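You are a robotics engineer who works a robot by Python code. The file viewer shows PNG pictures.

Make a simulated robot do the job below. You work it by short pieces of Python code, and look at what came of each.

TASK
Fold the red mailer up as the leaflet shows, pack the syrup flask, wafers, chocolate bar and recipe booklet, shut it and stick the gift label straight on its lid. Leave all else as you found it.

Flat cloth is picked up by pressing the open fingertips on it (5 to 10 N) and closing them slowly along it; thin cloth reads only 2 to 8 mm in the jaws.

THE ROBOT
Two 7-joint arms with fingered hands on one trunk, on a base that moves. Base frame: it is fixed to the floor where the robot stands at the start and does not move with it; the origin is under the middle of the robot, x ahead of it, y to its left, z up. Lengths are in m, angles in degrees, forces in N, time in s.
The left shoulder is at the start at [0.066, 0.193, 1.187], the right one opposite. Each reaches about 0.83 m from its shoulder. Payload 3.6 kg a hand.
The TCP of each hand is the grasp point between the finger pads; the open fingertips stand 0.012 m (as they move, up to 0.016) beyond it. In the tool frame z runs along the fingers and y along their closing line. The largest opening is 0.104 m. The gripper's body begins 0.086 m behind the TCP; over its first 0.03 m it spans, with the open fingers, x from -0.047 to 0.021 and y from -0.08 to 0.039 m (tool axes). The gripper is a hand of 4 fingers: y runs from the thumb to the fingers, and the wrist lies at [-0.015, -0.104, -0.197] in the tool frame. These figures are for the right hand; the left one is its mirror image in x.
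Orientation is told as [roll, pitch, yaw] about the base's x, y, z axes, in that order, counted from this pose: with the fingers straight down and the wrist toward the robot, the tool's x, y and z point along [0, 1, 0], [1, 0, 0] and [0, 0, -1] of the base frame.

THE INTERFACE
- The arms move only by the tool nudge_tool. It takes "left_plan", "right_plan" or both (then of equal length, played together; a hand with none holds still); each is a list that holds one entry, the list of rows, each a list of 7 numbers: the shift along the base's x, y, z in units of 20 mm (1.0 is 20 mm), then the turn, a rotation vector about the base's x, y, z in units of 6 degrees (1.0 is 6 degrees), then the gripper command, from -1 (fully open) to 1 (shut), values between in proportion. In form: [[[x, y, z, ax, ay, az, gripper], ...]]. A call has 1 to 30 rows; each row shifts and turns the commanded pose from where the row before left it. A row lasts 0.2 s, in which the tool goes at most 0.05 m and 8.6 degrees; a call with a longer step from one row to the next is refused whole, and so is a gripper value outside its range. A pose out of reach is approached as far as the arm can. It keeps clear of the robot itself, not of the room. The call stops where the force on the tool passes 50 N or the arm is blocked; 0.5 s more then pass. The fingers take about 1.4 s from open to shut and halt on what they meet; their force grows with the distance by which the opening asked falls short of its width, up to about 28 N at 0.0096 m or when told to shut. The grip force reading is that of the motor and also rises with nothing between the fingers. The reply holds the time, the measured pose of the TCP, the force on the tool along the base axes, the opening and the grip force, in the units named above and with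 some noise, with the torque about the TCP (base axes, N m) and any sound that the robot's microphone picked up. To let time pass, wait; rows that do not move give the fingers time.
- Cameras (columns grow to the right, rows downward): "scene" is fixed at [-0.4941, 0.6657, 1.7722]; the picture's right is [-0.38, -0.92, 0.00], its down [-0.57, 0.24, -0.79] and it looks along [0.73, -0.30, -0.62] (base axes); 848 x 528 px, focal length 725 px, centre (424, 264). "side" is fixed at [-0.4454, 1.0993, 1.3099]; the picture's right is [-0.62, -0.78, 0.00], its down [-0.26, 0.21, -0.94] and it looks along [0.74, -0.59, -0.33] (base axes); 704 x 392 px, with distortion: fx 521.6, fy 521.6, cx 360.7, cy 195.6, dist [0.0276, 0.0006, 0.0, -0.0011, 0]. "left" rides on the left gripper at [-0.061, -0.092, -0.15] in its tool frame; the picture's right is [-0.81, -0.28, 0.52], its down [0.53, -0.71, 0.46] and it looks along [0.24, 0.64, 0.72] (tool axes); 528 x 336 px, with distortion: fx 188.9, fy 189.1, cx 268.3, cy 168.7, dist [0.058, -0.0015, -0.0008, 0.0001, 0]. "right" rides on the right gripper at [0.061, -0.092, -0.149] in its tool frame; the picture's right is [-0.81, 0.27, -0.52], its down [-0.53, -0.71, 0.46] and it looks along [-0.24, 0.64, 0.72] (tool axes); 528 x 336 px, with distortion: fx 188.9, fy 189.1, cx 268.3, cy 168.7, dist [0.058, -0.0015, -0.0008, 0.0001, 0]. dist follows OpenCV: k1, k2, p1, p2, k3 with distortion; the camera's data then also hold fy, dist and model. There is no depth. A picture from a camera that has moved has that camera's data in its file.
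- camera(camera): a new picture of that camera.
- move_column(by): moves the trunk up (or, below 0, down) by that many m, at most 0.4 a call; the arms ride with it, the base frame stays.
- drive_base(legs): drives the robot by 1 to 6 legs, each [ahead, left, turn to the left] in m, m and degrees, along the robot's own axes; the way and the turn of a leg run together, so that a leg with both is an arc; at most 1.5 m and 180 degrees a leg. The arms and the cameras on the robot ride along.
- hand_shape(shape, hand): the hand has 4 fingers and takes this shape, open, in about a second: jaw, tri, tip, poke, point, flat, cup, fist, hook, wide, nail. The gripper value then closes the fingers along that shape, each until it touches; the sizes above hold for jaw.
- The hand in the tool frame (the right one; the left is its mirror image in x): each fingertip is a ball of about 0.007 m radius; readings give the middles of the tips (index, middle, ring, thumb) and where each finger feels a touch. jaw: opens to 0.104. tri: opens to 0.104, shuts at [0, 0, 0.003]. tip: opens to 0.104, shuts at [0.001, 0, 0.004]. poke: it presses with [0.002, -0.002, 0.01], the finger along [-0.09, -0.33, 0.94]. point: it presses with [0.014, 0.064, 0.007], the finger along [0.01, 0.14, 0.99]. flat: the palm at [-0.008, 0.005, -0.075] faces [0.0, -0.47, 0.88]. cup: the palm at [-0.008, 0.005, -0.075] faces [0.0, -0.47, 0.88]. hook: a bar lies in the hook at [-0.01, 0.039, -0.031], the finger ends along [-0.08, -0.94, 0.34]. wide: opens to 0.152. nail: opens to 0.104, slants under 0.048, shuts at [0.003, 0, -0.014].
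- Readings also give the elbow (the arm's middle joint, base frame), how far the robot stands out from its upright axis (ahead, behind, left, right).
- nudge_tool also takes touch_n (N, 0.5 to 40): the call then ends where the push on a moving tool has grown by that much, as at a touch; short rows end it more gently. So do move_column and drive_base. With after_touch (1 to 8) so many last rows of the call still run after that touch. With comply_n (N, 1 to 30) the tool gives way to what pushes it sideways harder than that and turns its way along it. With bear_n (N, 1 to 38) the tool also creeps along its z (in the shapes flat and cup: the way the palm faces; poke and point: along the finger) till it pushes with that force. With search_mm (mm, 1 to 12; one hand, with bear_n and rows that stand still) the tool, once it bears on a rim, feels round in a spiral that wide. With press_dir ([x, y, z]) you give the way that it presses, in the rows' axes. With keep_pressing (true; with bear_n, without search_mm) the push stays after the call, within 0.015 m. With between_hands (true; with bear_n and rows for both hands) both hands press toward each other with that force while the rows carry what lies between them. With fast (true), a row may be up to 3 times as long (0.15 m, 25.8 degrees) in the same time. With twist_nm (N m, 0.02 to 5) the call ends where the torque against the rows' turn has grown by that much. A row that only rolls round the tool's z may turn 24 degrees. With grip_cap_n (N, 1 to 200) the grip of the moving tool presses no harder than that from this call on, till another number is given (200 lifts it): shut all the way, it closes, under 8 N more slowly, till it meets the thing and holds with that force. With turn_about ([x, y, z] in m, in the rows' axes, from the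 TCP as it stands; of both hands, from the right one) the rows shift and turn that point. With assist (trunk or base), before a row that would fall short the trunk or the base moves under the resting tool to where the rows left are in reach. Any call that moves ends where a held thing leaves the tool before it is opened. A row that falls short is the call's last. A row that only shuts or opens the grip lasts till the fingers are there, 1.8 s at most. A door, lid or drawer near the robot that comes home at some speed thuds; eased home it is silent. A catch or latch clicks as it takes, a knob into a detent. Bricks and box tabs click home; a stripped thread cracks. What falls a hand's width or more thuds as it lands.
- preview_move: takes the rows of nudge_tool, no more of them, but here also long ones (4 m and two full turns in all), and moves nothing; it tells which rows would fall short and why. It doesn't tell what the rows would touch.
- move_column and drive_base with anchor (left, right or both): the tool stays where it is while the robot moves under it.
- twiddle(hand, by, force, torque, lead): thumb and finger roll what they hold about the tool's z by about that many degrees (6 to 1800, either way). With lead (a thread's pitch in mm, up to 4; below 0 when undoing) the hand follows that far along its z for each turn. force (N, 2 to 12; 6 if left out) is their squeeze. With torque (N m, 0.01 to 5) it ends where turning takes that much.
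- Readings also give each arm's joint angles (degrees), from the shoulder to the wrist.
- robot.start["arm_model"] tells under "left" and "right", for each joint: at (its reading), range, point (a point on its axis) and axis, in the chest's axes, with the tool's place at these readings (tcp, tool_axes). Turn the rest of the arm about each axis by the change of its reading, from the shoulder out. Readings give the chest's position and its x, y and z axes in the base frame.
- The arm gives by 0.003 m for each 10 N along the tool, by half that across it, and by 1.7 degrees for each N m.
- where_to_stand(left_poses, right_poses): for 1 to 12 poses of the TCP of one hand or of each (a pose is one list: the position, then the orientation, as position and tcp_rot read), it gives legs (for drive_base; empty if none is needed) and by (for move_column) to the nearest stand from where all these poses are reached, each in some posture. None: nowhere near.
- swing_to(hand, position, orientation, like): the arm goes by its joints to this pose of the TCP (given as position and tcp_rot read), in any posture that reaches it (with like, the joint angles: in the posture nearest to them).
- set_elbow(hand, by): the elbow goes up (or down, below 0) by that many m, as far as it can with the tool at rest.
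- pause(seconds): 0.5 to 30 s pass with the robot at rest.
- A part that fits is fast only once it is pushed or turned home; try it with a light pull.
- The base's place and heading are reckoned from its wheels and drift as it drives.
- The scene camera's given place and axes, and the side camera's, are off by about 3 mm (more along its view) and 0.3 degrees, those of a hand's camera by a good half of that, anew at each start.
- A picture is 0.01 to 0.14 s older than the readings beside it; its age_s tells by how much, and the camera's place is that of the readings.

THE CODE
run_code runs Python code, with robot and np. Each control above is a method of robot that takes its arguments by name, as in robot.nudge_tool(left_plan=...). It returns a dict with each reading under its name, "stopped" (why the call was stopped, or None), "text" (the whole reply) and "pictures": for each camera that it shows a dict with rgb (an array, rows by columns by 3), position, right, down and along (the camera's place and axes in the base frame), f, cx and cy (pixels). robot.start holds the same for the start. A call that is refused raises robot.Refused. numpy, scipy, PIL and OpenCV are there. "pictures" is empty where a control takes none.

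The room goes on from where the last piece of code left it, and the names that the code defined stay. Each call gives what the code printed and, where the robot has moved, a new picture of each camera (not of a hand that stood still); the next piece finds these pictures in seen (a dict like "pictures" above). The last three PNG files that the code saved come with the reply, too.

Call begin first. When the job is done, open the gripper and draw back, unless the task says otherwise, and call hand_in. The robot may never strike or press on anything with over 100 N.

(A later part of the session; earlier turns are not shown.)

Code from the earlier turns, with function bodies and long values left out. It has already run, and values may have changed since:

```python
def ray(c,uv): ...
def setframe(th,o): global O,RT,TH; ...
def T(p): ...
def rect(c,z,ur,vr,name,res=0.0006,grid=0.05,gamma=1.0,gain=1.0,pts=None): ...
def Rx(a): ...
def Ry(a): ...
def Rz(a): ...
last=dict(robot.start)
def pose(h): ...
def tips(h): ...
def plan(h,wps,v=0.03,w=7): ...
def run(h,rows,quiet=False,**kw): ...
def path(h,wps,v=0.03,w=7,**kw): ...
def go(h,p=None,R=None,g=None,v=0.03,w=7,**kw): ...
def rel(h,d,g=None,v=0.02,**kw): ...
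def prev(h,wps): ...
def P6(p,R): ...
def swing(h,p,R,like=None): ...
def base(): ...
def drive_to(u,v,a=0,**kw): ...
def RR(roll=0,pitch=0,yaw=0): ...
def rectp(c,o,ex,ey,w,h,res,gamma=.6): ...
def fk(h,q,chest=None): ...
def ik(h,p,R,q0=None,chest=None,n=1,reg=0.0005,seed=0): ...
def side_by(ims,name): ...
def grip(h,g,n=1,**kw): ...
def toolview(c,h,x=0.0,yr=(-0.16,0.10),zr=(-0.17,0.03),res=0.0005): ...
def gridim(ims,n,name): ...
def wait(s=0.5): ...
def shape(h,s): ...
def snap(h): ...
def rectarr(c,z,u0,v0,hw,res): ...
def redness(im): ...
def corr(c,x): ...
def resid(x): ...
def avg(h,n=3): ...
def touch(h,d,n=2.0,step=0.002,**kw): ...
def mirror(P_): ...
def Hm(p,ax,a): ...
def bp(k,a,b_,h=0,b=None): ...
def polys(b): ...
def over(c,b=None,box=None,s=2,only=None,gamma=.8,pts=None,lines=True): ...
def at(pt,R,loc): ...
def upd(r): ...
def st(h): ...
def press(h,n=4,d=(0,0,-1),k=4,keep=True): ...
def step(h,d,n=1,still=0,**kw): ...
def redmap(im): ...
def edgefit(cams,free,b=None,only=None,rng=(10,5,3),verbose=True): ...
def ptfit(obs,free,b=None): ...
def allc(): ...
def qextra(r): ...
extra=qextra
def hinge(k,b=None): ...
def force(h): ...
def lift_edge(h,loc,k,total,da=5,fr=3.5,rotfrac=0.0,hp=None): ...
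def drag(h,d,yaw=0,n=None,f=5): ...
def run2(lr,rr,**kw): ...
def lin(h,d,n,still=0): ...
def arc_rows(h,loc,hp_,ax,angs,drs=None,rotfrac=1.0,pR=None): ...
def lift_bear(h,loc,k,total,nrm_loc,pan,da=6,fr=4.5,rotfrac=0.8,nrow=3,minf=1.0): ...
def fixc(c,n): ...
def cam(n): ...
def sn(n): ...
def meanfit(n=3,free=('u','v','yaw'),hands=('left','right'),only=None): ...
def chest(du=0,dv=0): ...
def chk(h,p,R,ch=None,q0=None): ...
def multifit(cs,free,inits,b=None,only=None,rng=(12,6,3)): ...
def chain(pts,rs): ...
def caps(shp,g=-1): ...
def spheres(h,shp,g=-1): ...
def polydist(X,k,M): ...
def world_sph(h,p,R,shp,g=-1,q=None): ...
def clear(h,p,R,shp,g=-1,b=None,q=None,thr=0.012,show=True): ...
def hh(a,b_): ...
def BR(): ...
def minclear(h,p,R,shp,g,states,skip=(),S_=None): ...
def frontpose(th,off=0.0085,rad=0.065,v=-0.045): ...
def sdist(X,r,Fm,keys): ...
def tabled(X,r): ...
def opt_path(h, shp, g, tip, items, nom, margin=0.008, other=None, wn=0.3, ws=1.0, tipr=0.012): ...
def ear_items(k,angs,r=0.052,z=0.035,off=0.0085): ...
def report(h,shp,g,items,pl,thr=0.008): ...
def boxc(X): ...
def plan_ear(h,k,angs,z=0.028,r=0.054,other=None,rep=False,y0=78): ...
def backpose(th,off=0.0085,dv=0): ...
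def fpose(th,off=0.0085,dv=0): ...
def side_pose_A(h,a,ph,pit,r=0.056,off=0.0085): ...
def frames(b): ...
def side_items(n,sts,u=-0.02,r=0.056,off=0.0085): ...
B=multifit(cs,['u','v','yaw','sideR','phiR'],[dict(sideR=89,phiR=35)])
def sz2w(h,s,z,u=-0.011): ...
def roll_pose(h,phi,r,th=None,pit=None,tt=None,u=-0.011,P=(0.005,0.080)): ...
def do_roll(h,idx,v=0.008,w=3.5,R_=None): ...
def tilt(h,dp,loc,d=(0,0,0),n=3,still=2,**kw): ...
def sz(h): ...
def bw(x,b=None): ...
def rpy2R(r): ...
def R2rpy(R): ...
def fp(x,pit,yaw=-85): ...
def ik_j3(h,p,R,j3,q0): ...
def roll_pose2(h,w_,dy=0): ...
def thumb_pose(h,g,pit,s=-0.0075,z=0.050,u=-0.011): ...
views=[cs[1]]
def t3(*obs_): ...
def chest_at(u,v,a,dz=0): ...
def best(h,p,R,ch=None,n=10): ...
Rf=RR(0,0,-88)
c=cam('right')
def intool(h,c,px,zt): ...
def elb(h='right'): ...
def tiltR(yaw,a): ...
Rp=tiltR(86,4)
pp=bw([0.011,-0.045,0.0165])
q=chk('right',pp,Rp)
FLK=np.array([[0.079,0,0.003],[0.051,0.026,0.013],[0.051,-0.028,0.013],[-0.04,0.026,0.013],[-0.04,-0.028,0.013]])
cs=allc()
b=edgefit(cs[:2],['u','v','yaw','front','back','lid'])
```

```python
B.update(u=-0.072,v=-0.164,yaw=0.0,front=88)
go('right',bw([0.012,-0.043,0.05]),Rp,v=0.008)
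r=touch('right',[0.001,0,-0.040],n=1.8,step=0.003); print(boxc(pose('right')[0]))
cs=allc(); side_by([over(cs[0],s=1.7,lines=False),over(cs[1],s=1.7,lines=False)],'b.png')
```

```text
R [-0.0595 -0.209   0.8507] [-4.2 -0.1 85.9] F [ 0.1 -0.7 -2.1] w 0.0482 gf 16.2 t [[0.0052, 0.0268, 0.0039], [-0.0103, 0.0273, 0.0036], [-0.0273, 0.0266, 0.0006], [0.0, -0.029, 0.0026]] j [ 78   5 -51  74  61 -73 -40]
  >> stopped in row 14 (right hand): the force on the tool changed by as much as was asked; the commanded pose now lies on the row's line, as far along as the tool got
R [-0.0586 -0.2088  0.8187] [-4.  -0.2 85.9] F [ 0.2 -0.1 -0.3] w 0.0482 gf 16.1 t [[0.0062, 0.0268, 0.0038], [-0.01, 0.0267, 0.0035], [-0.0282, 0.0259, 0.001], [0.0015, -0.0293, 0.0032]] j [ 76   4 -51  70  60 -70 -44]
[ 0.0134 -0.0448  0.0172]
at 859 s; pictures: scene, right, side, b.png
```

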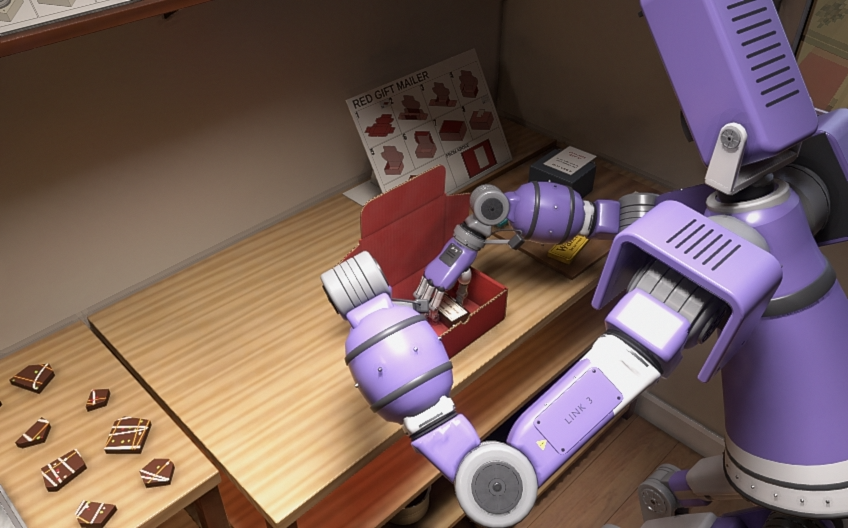

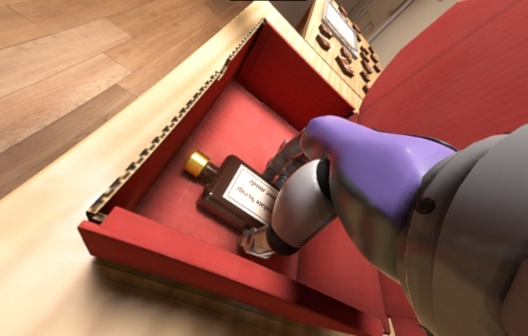

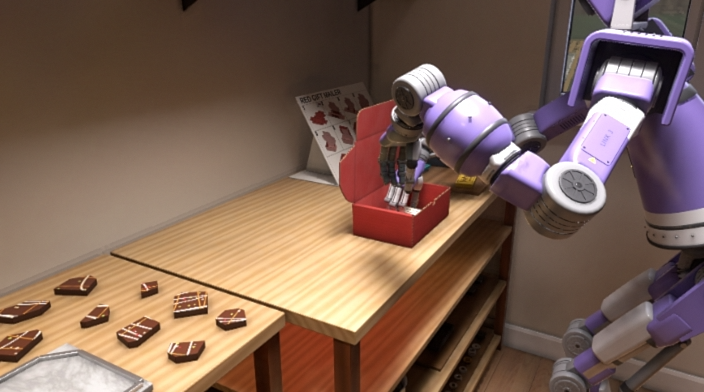

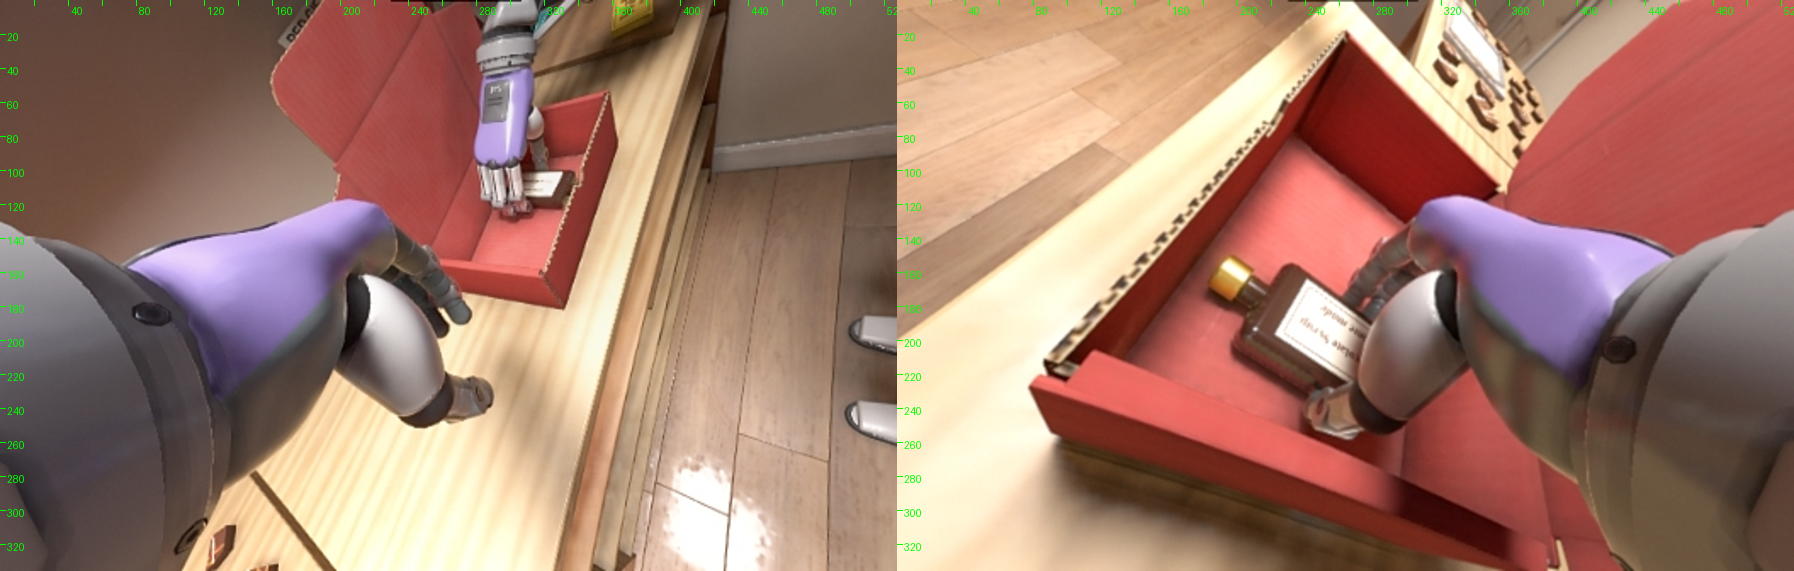

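```python
grip('right',1,3,grip_cap_n=4)
step('right',[0,0,-0.0025],3,2)
grip('right',-0.05,2); grip('right',-0.22,2)
step('right',[-0.004,0.002,0.09],10,1)
cs=allc(); side_by([over(cs[0],s=1.7,lines=False),over(cs[1],s=1.7,lines=False)],'b.png')
rect(cs[1],0.824,(-0.17,0.03),(-0.30,-0.03),'a.png',res=0.0004,grid=0.025)
```

```text
R [-0.0585 -0.2088  0.8188] [-4.  -0.1 86. ] F [-0.1 -0.  -0.8] w 0.051 gf 4.3 t [[0.0053, 0.0264, 0.0029], [-0.0108, 0.0264, 0.0041], [-0.0289, 0.0259, 0.0004], [0.0, -0.0289, 0.0028]] j [ 76   4 -51  70  60 -70 -44]
R [-0.0582 -0.2079  0.8181] [-4.1 -0.3 86. ] F [-0.3 -0.7  3.5] w 0.0513 gf 4.0 t [[0.0062, 0.0265, 0.0033], [-0.0116, 0.0272, 0.0045], [-0.0281, 0.0269, 0.0], [0.0007, -0.0288, 0.0033]] j [ 76   4 -51  69  60 -69 -44]
R [-0.0583 -0.2078  0.8186] [-4.1 -0.2 86. ] F [-0.   0.1 -0.1] w 0.0547 gf 0.0 t  j [ 76   4 -51  69  60 -69 -44]
R [-0.0583 -0.2079  0.8184] [-4.1 -0.2 86. ] F [-0.2 -0.   0.1] w 0.0653 gf 0.0 t  j [ 76   4 -51  70  60 -69 -44]
R [-0.0624 -0.2075  0.9057] [-4.  -0.3 86. ] F [ 0.3 -0.4  1. ] w 0.0649 gf 0.1 t  j [ 82   5 -49  78  62 -79 -35]
at 866 s; pictures: scene, right, side, b.png, a.png
```

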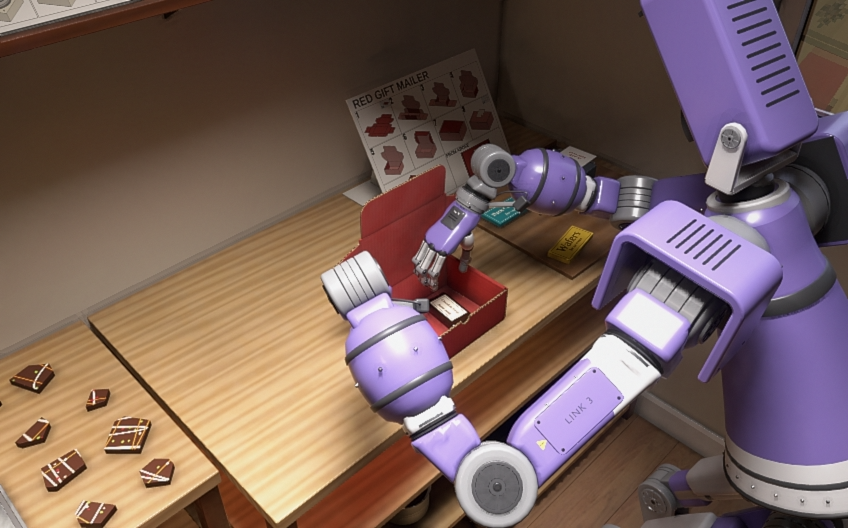

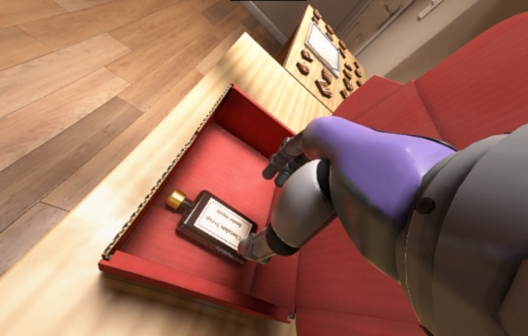

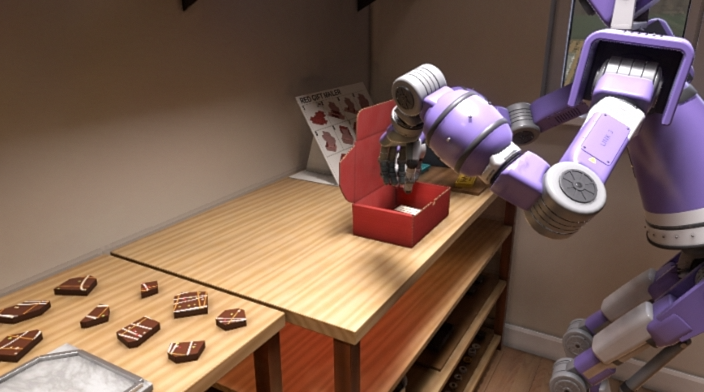

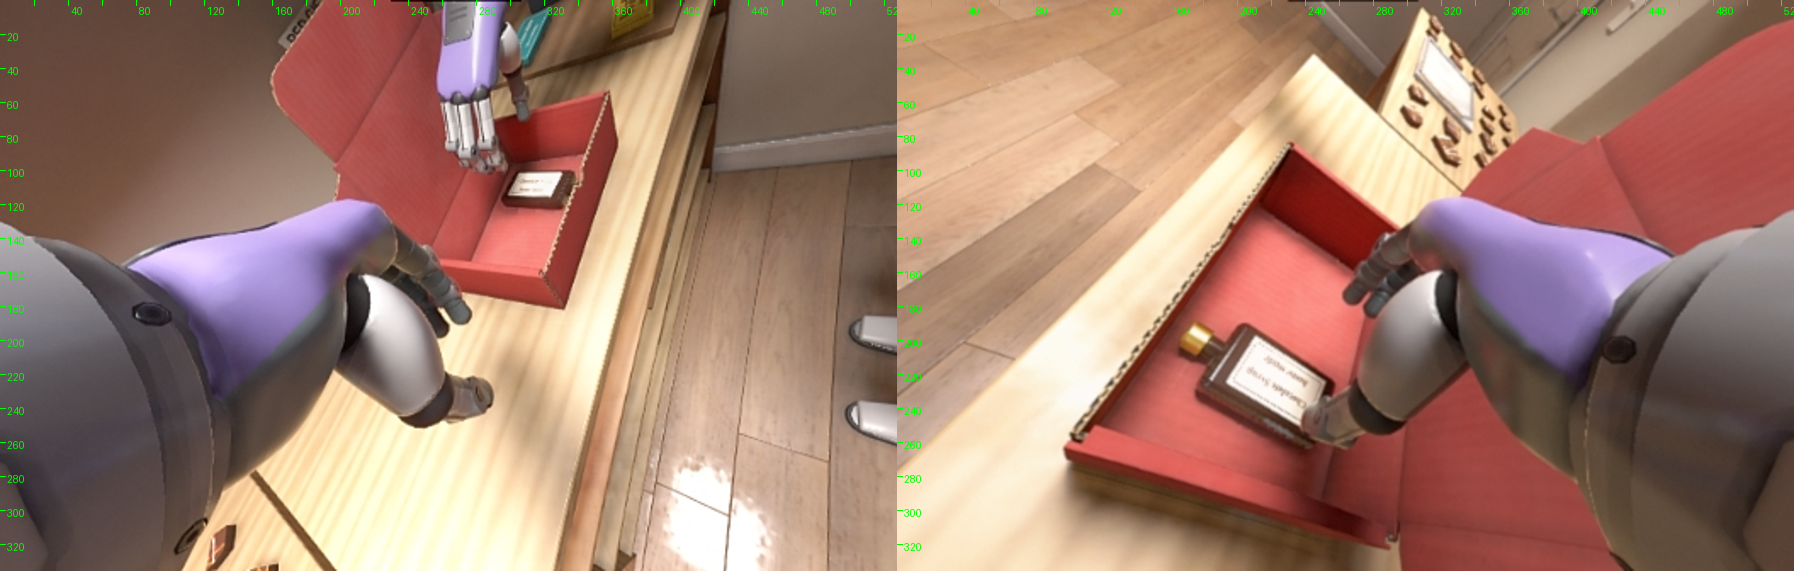

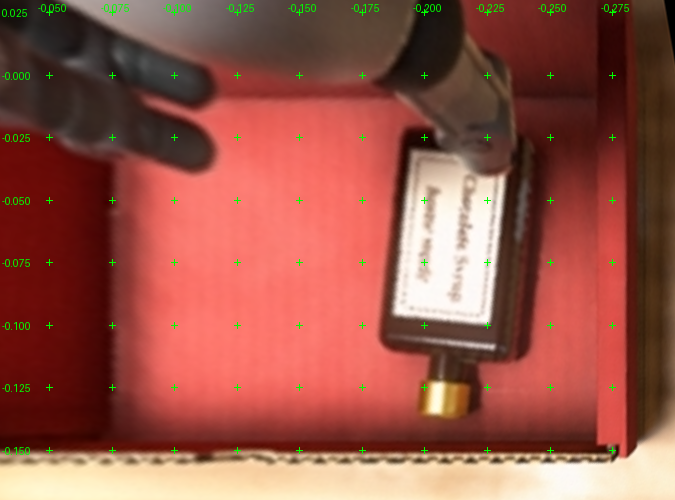

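```python
path('right',[(bw([-0.03,-0.14,0.135]),tiltR(75,0)),([-0.09,-0.45,0.95],RR(0,0,35)),([-0.075,-0.62,0.93],RR(0,0,8))],v=0.02,w=6); elb(); wait(0.5)
cW=cam('right')
side_by([over(cW,s=1.7,lines=False),rect(cW,0.828,(-0.19,0.14),(-0.68,-0.44),None,res=0.0004,grid=0.025)],'a.png')
```

```text
R [-0.0748 -0.6194  0.93  ] [ 0.  -0.1  8.1] F [-0.3 -0.1  0.6] w 0.0649 gf 0.0 t  j [ 50  53 -12 113  50 -80  19]
   elbow [-0.421 -0.757  1.015] [0.588, 0.26, 0.559, 0.516]
at 871 s; pictures: scene, right, side, a.png
```

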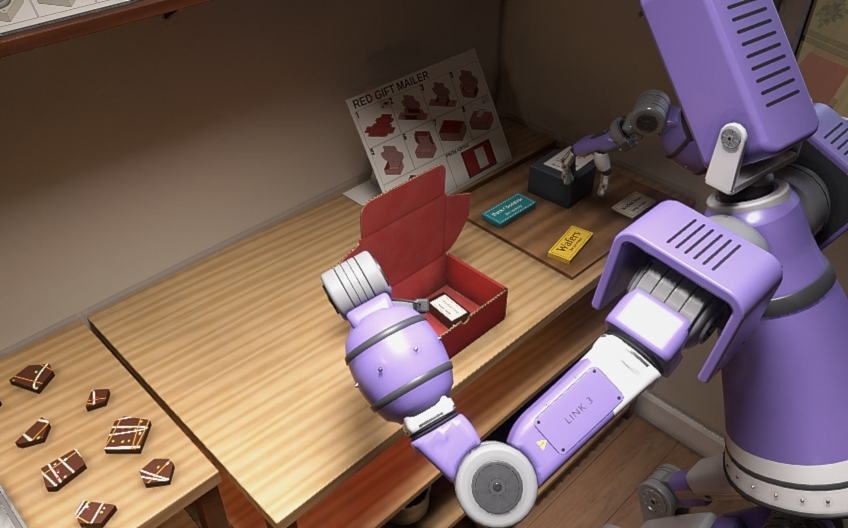

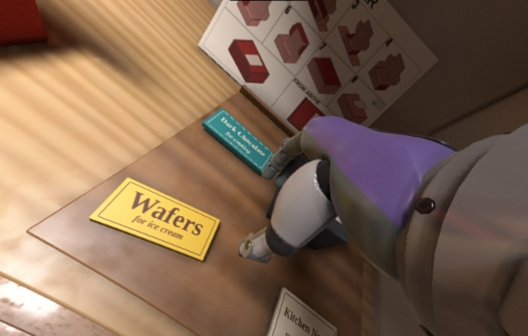

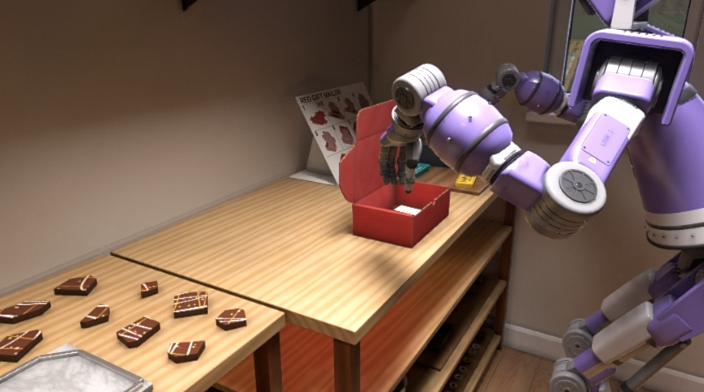

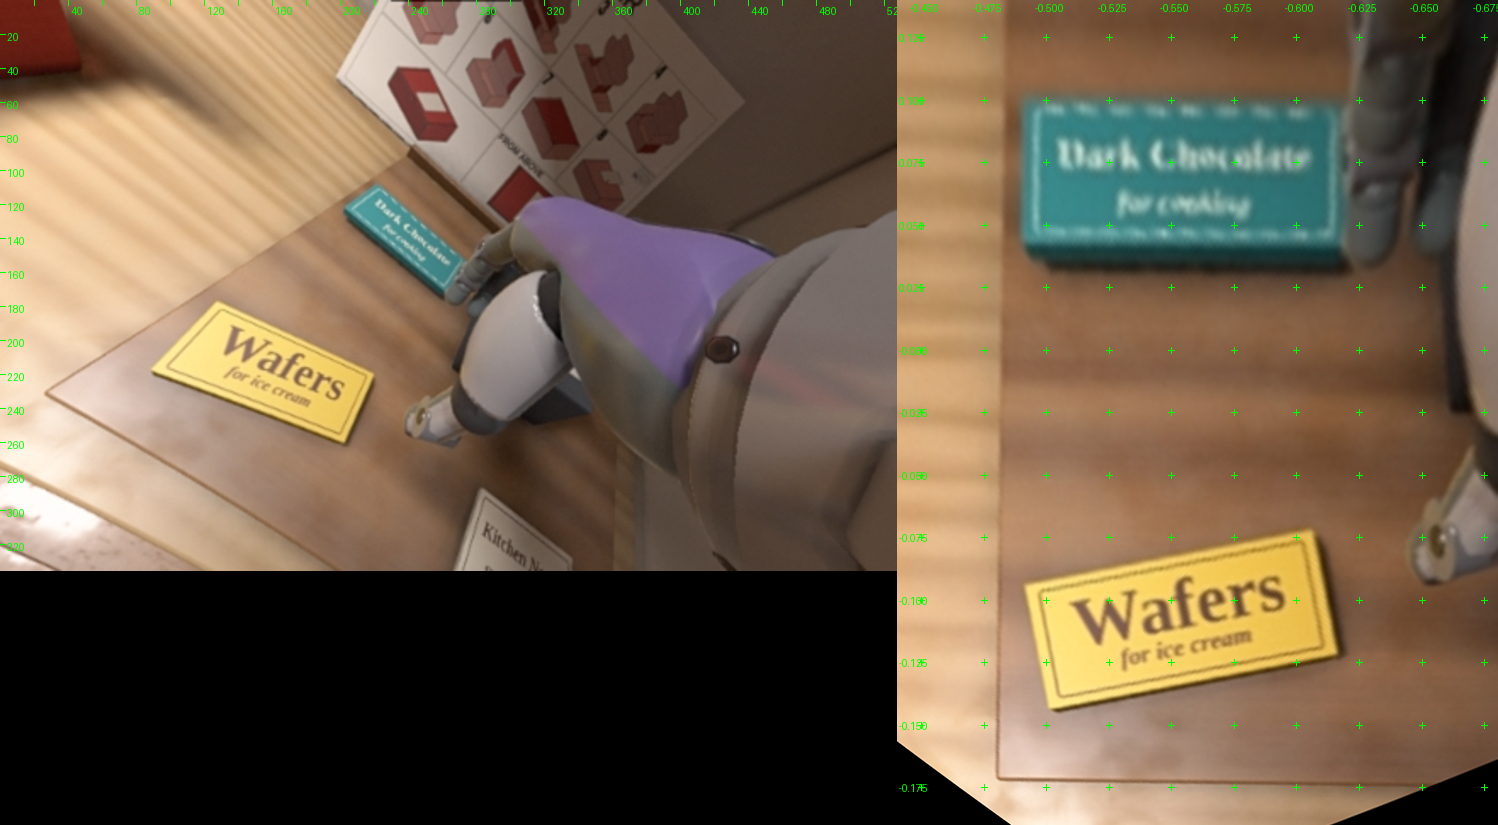

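```python
def pick(cen,yaw,g0,cap,off=0.008,zt=0.8248,a=0):
    R=Rz(yaw)@Rx(-a)@RR(); p=np.array([*cen,zt])+off*R[:,0]*np.array([1,1,0])
    path('right',[(p+[0,0,0.06],R,g0),(p+[0,0,0.025],R)],v=0.012,w=5); elb()
    touch('right',p+[0,0,-0.004]-pose('right')[0],n=2.0,step=0.003)
    step('right',[0,0,0.0012],1,1)
    grip('right',g0+0.2,1,grip_cap_n=cap); grip('right',1,3,grip_cap_n=cap)
    step('right',[0,0,0.03],6,2)
pick((-0.1077,-0.5535),11,-0.25,7)
c=cam('right'); c2=cam('scene'); side_by([over(c,s=2,lines=False,gamma=.8),over(c2,box=(500,150,660,290),s=4.5,lines=False,gamma=.7)],'a.png')
```

```text
R [-0.1082 -0.5463  0.8499] [ 0.   0.  10.6] F [-0.1  0.3  0.4] w 0.0655 gf 0.0 t  j [ 40  46 -19 120  36 -75  25]
   elbow [-0.448 -0.73   0.971] [0.555, 0.26, 0.559, 0.491]
  >> stopped in row 10 (right hand): the force on the tool changed by as much as was asked; the commanded pose now lies on the row's line, as far along as the tool got
R [-0.1099 -0.546   0.8248] [-0.1  0.  10.7] F [ 0.3 -0.7 -0.2] w 0.0662 gf 0.0 t  j [ 38  46 -20 118  33 -71  24]
R [-0.109  -0.5464  0.8244] [ 0.1 -0.1 10.7] F [0.6 0.5 0.3] w 0.0662 gf 0.1 t  j [ 38  46 -20 118  34 -72  25]
R [-0.1088 -0.5465  0.8245] [-0.1 -0.1 10.7] F [ 0.1  0.  -0.2] w 0.056 gf 0.1 t  j [ 38  46 -20 118  34 -72  25]
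R [-0.1088 -0.5465  0.8246] [-0.1 -0.1 10.7] F [-0.1  0.1  0.1] w 0.046 gf 6.5 t [[0.0055, 0.0236, 0.0045], [-0.0104, 0.0235, 0.0037], [-0.0269, 0.0238, 0.0013], [-0.0004, -0.0271, 0.0035]] j [ 38  46 -20 118  34 -72  25]
R [-0.1102 -0.5466  0.8549] [-0.1  0.  10.7] F [-0.2  0.2 -0.4] w 0.0465 gf 6.7 t [[0.0056, 0.024, 0.0039], [-0.0111, 0.0239, 0.0034], [-0.027, 0.0248, 0.0015], [0.0, -0.0275, 0.0037]] j [ 41  47 -19 121  36 -76  26]
at 881 s; pictures: scene, right, side, a.png
```

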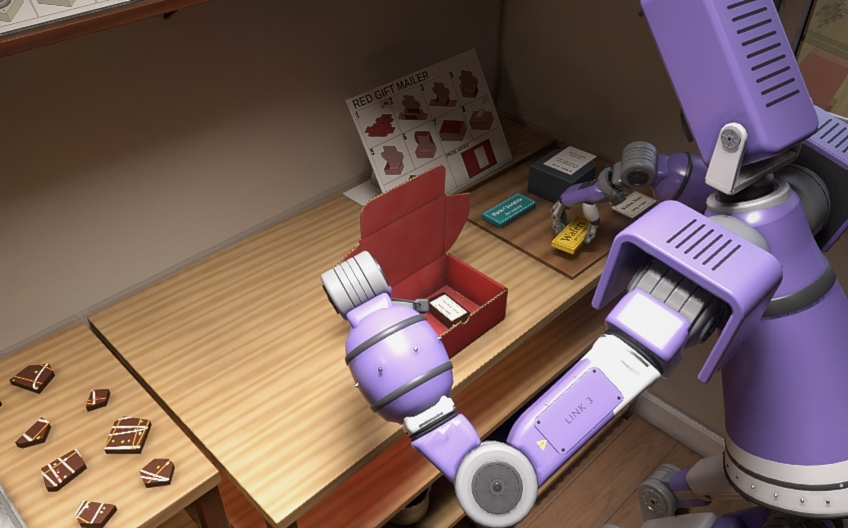

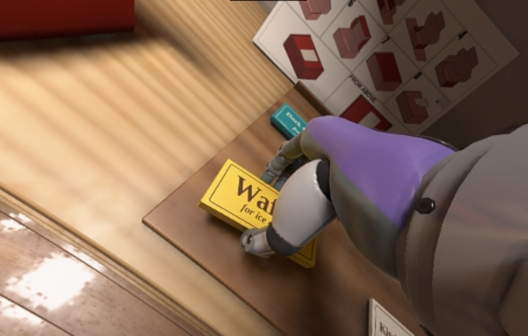

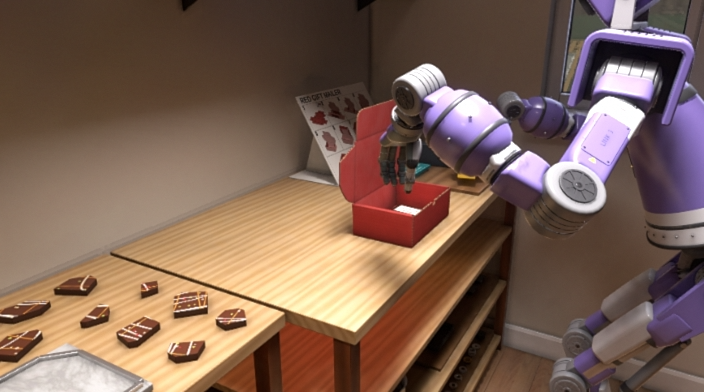

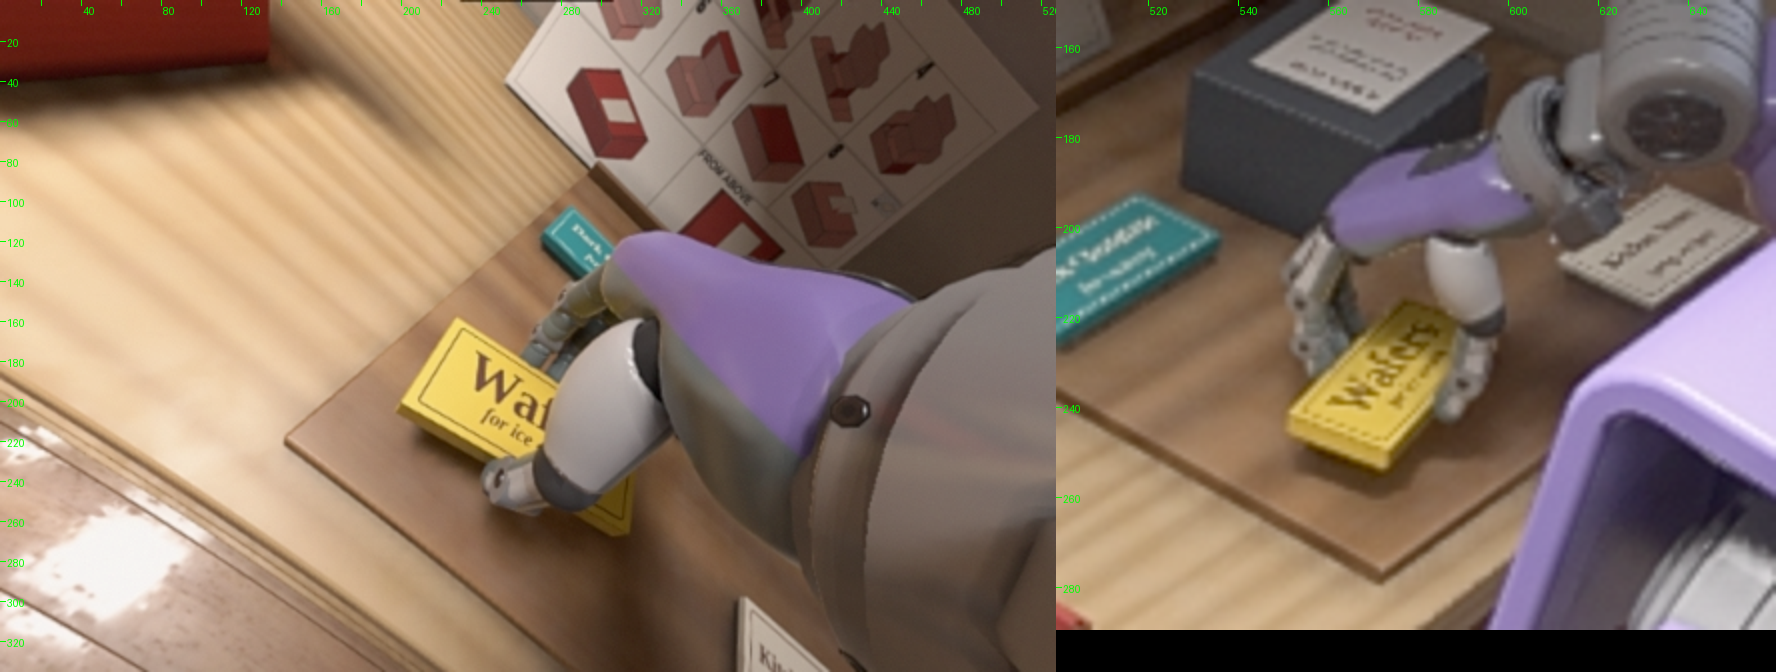

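```python
print(intool('right',c,(228,158.7),-0.0035),intool('right',c,(198,203.5),-0.0035))
Rp=tiltR(86,0); pp=bw([-0.005,0.035,0.0132]); q=chk('right',pp,Rp); clear('right',pp,Rp,'jaw',-0.1,q=q,thr=0.02)
print(hh(world_sph('right',pp+[0,0,.1],Rp,'jaw',-0.1),world_sph('left',*pose('left'),'jaw',0.35)))
wps=[([-0.10,-0.50,0.93],RR(0,0,25)),([-0.10,-0.36,0.935],RR(0,0,60)),(bw([-0.015,-0.08,0.125]),Rp),(pp+[0,0,0.095],Rp)]
print(robot.preview_move(right_plan=[plan('right',wps+[(pp,Rp)],0.2,25)])['text'].split('\n')[0])
path('right',wps,v=0.018,w=5); wait(0.5)
cs=allc(); side_by([over(cs[0],s=1.7),over(cs[1],s=1.7)],'b.png')
```

```text
[ 0.0506  0.0204 -0.0035] [ 0.0523 -0.0314 -0.0035]
right [-0.077  -0.129   0.8147] [ 0.  0. 86.] err 0.000 [ 91.  -3. -78.  55.  82. -54. -36.] marg 19 elb [-0.24 -0.46  1.05]
     base:1@(6,35,4) table:3@(6,35,4) lid:11@(-35,-104,-197) tuck:12@(-35,-104,-197)
(np.float64(0.126), array([ 0.004,  0.03 , -0.081]), array([-0.006 ,  0.0384, -0.033 ]))
every row is in reach
R [-0.076  -0.1283  0.911 ] [ 0.  -0.1 86.1] F [ 0.7  0.1 -0.4] w 0.0465 gf 7.2 t [[0.0061, 0.0246, 0.004], [-0.0103, 0.0243, 0.0038], [-0.0282, 0.0234, 0.0013], [0.0011, -0.0268, 0.0033]] j [ 90  -4 -60  65  69 -72 -30]
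at 888 s; pictures: scene, right, side, b.png
```

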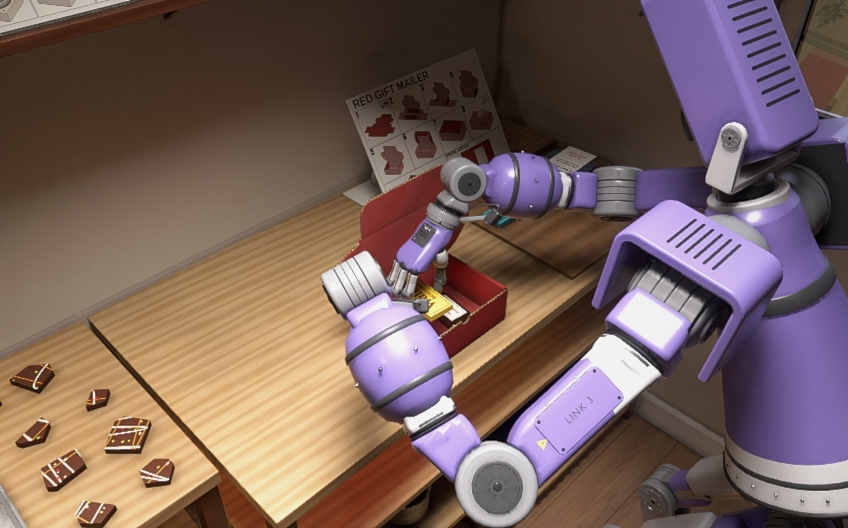

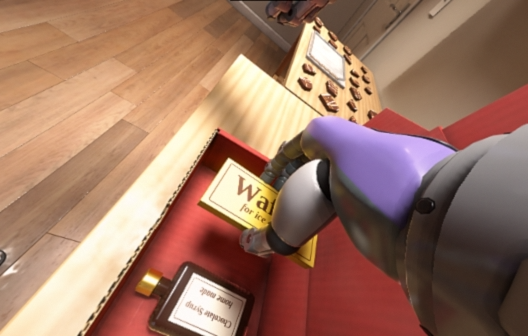

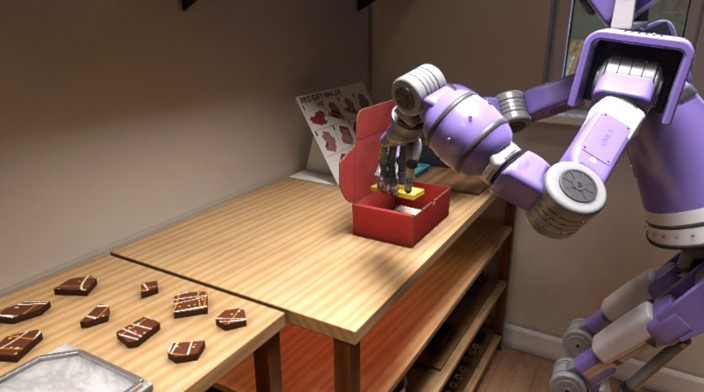

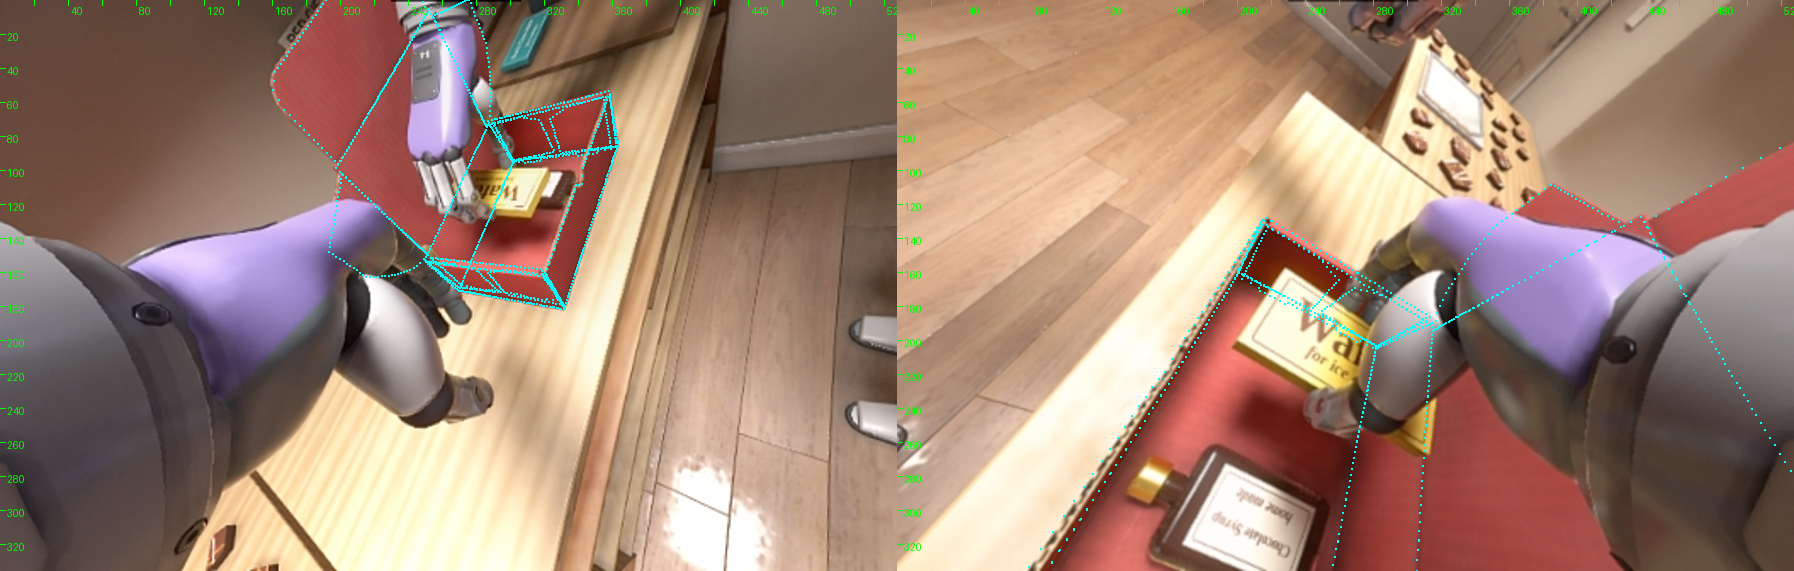

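```python
go('right',pp+[0,0,0.05],Rp,v=0.008)
r=touch('right',pp+[0,0,-0.004]-pose('right')[0],n=1.8,step=0.003); print(boxc(pose('right')[0]))
if boxc(pose('right')[0])[2]<0.017:
    grip('right',0.02,2); grip('right',-0.1,2)
    step('right',[-0.002,0.0,0.10],10,1)
cs=allc(); side_by([over(cs[0],s=1.7,lines=False),over(cs[1],s=1.7,lines=False)],'b.png')
rect(cs[1],0.82,(-0.17,0.03),(-0.30,-0.03),'a.png',res=0.0004,grid=0.025)
```

```text
R [-0.0776 -0.1304  0.8639] [ 0.4  0.4 86.2] F [-0.7 -0.3 -0.4] w 0.0461 gf 7.5 t [[0.0064, 0.0244, 0.004], [-0.0098, 0.0247, 0.0037], [-0.0279, 0.0239, 0.0006], [-0.0005, -0.0282, 0.0033]] j [ 92  -2 -72  61  78 -62 -31]
  >> stopped in row 18 (right hand): the force on the tool changed by as much as was asked; the commanded pose now lies on the row's line, as far along as the tool got
R [-0.0759 -0.1278  0.8157] [ 0.4  0.3 86.2] F [0.4 0.5 0.5] w 0.0457 gf 7.4 t [[0.0064, 0.0238, 0.0039], [-0.011, 0.0245, 0.0039], [-0.0272, 0.0245, 0.0013], [-0.0006, -0.028, 0.003]] j [ 94  -4 -83  55  87 -52 -36]
[-0.0039  0.0362  0.0142]
R [-0.0758 -0.1278  0.8155] [ 0.4  0.3 86.2] F [-0.3  0.1  0.2] w 0.0504 gf 0.1 t  j [ 94  -4 -83  55  87 -52 -36]
R [-0.0758 -0.1276  0.8155] [ 0.4  0.3 86.2] F [-0.3  0.2 -0. ] w 0.0574 gf 0.1 t  j [ 94  -4 -83  54  87 -52 -36]
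R [-0.0781 -0.1284  0.9164] [ 0.4  0.3 86.2] F [-0.4 -0.4 -0.3] w 0.0574 gf 0.0 t  j [104   0 -82  66  90 -58 -26]
at 897 s; pictures: scene, right, side, b.png, a.png
```

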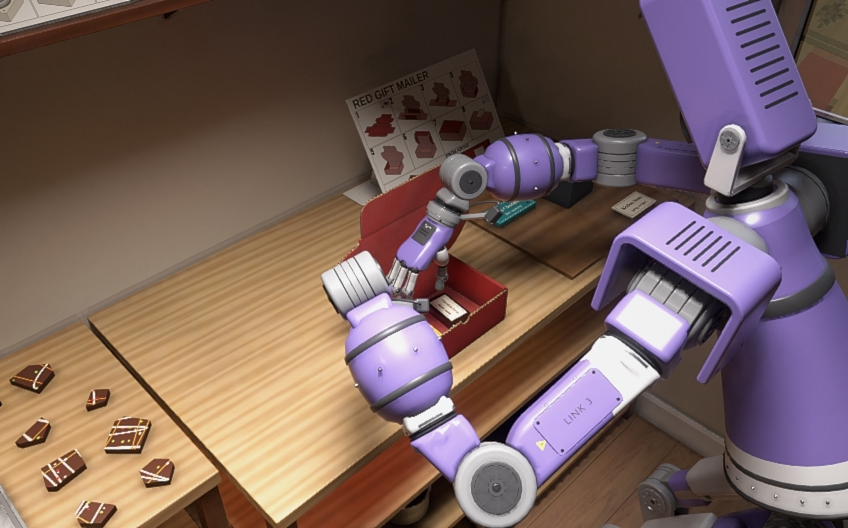

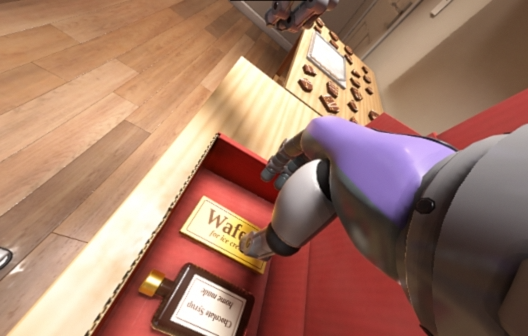

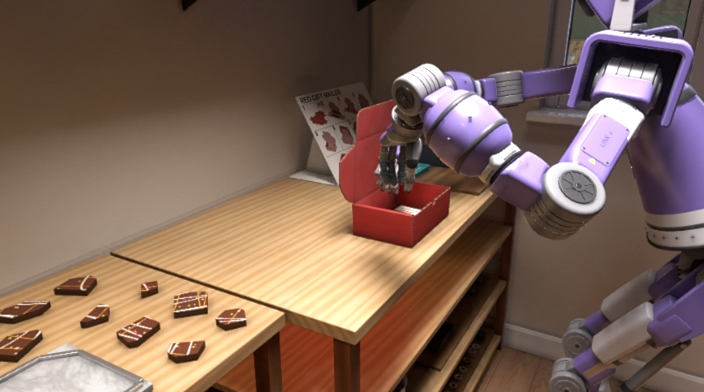

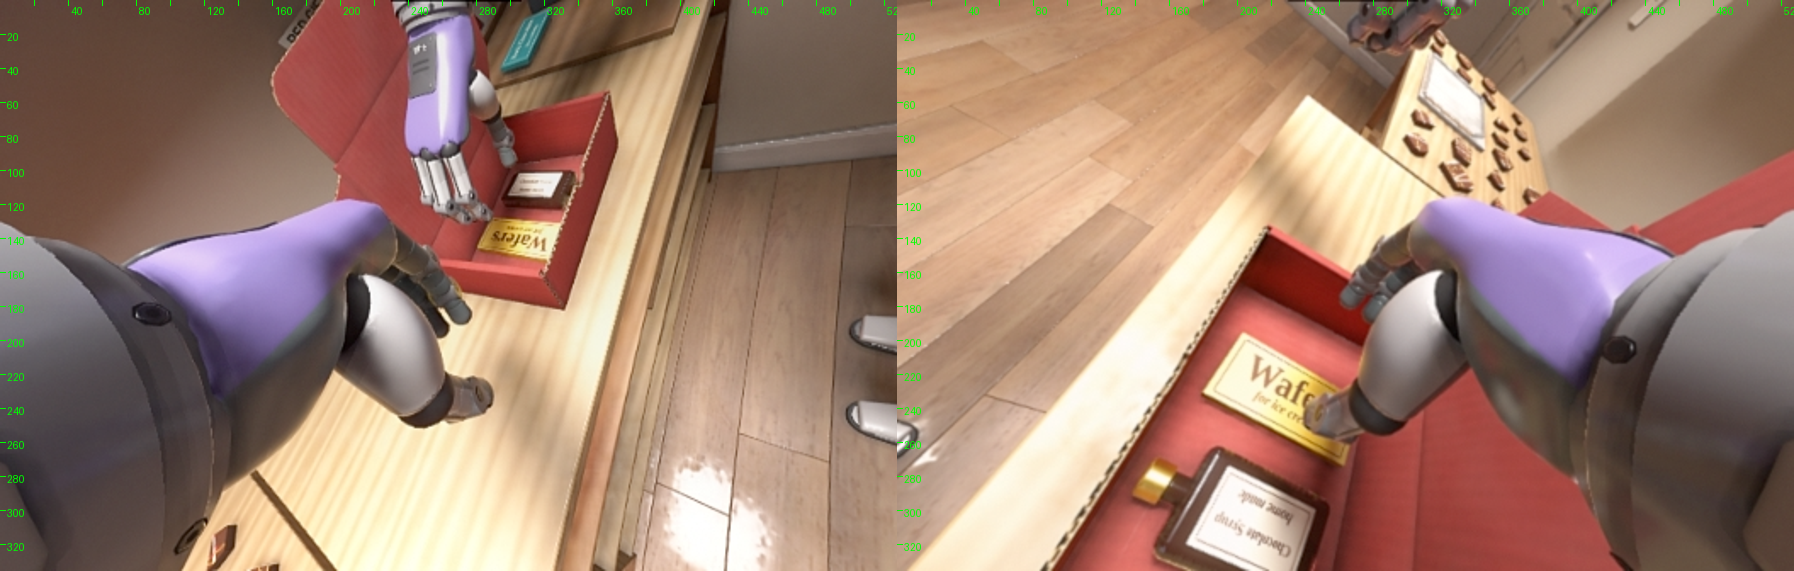

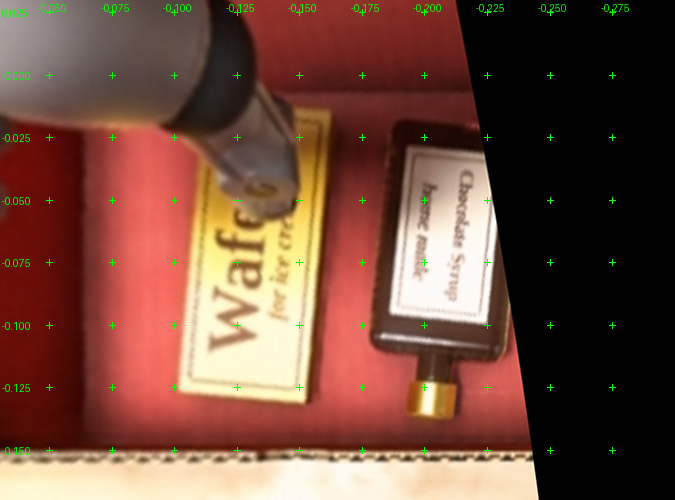

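```python
path('right',[(bw([-0.03,-0.12,0.135]),tiltR(80,0)),([-0.07,-0.42,0.95],RR(0,0,45))],v=0.02,w=6); elb()
r=upd(robot.set_elbow(hand='right',by=-0.1)); extra(r); elb()
path('right',[([0.03,-0.54,0.94],RR(0,0,10)),([0.09,-0.59,0.935],RR(0,-3,0))],v=0.02,w=6); elb(); wait(0.5)
cC=cam('right')
side_by([over(cC,s=1.7,lines=False),rect(cC,0.830,(0.0,0.14),(-0.68,-0.44),None,res=0.0003,grid=0.025),rect(cW,0.830,(0.0,0.14),(-0.68,-0.44),None,res=0.0003,grid=0.025)],'a.png')
```

```text
R [-0.07   -0.42    0.9492] [-0.2 -0.2 44.8] F [-0.6  0.7  0.3] w 0.0574 gf 0.0 t  j [104  51 -79 110  72 -57  16]
   elbow [-0.312 -0.736  1.136] [0.593, 0.26, 0.559, 0.487]
   elbow [-0.323 -0.7    1.04 ] [0.593, 0.26, 0.559, 0.463]
R [ 0.0905 -0.5899  0.9352] [-0.1 -2.8  0.1] F [0.1 0.4 0.2] w 0.0574 gf 0.1 t  j [ 85  37 -41  74  43 -70  21]
   elbow [-0.292 -0.683  1.061] [0.75, 0.26, 0.559, 0.443]
at 906 s; pictures: scene, right, side
```

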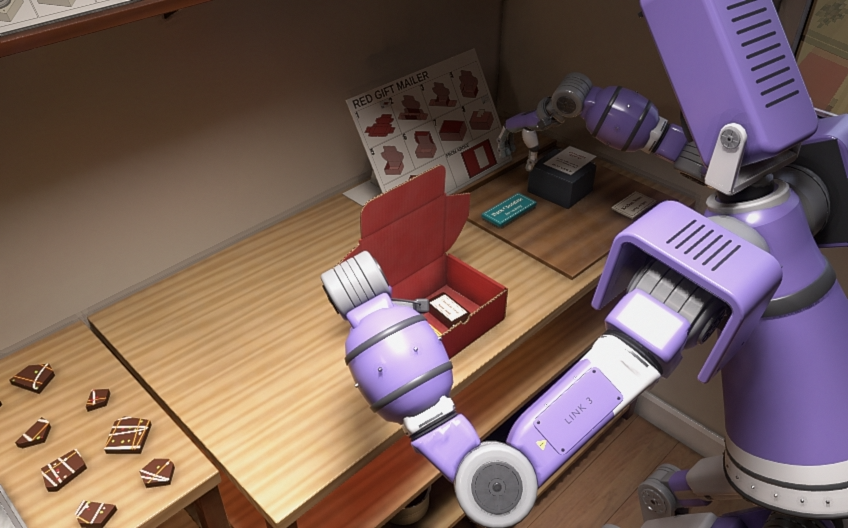

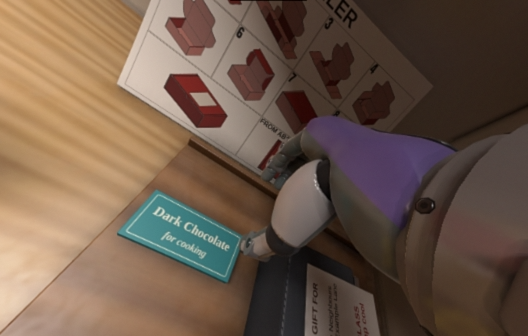

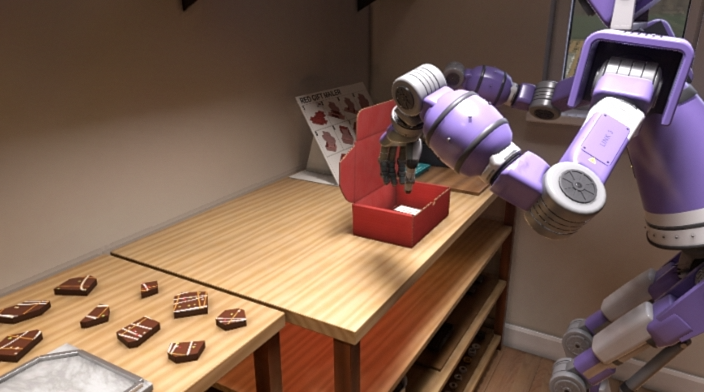

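```python
side_by([rect(cC,0.828,(0.0,0.14),(-0.68,-0.44),None,res=0.0003,grid=0.025),rect(cW,0.828,(0.0,0.14),(-0.68,-0.44),None,res=0.0003,grid=0.025)],'a.png')
```

```text
at 906 s; pictures: a.png
```

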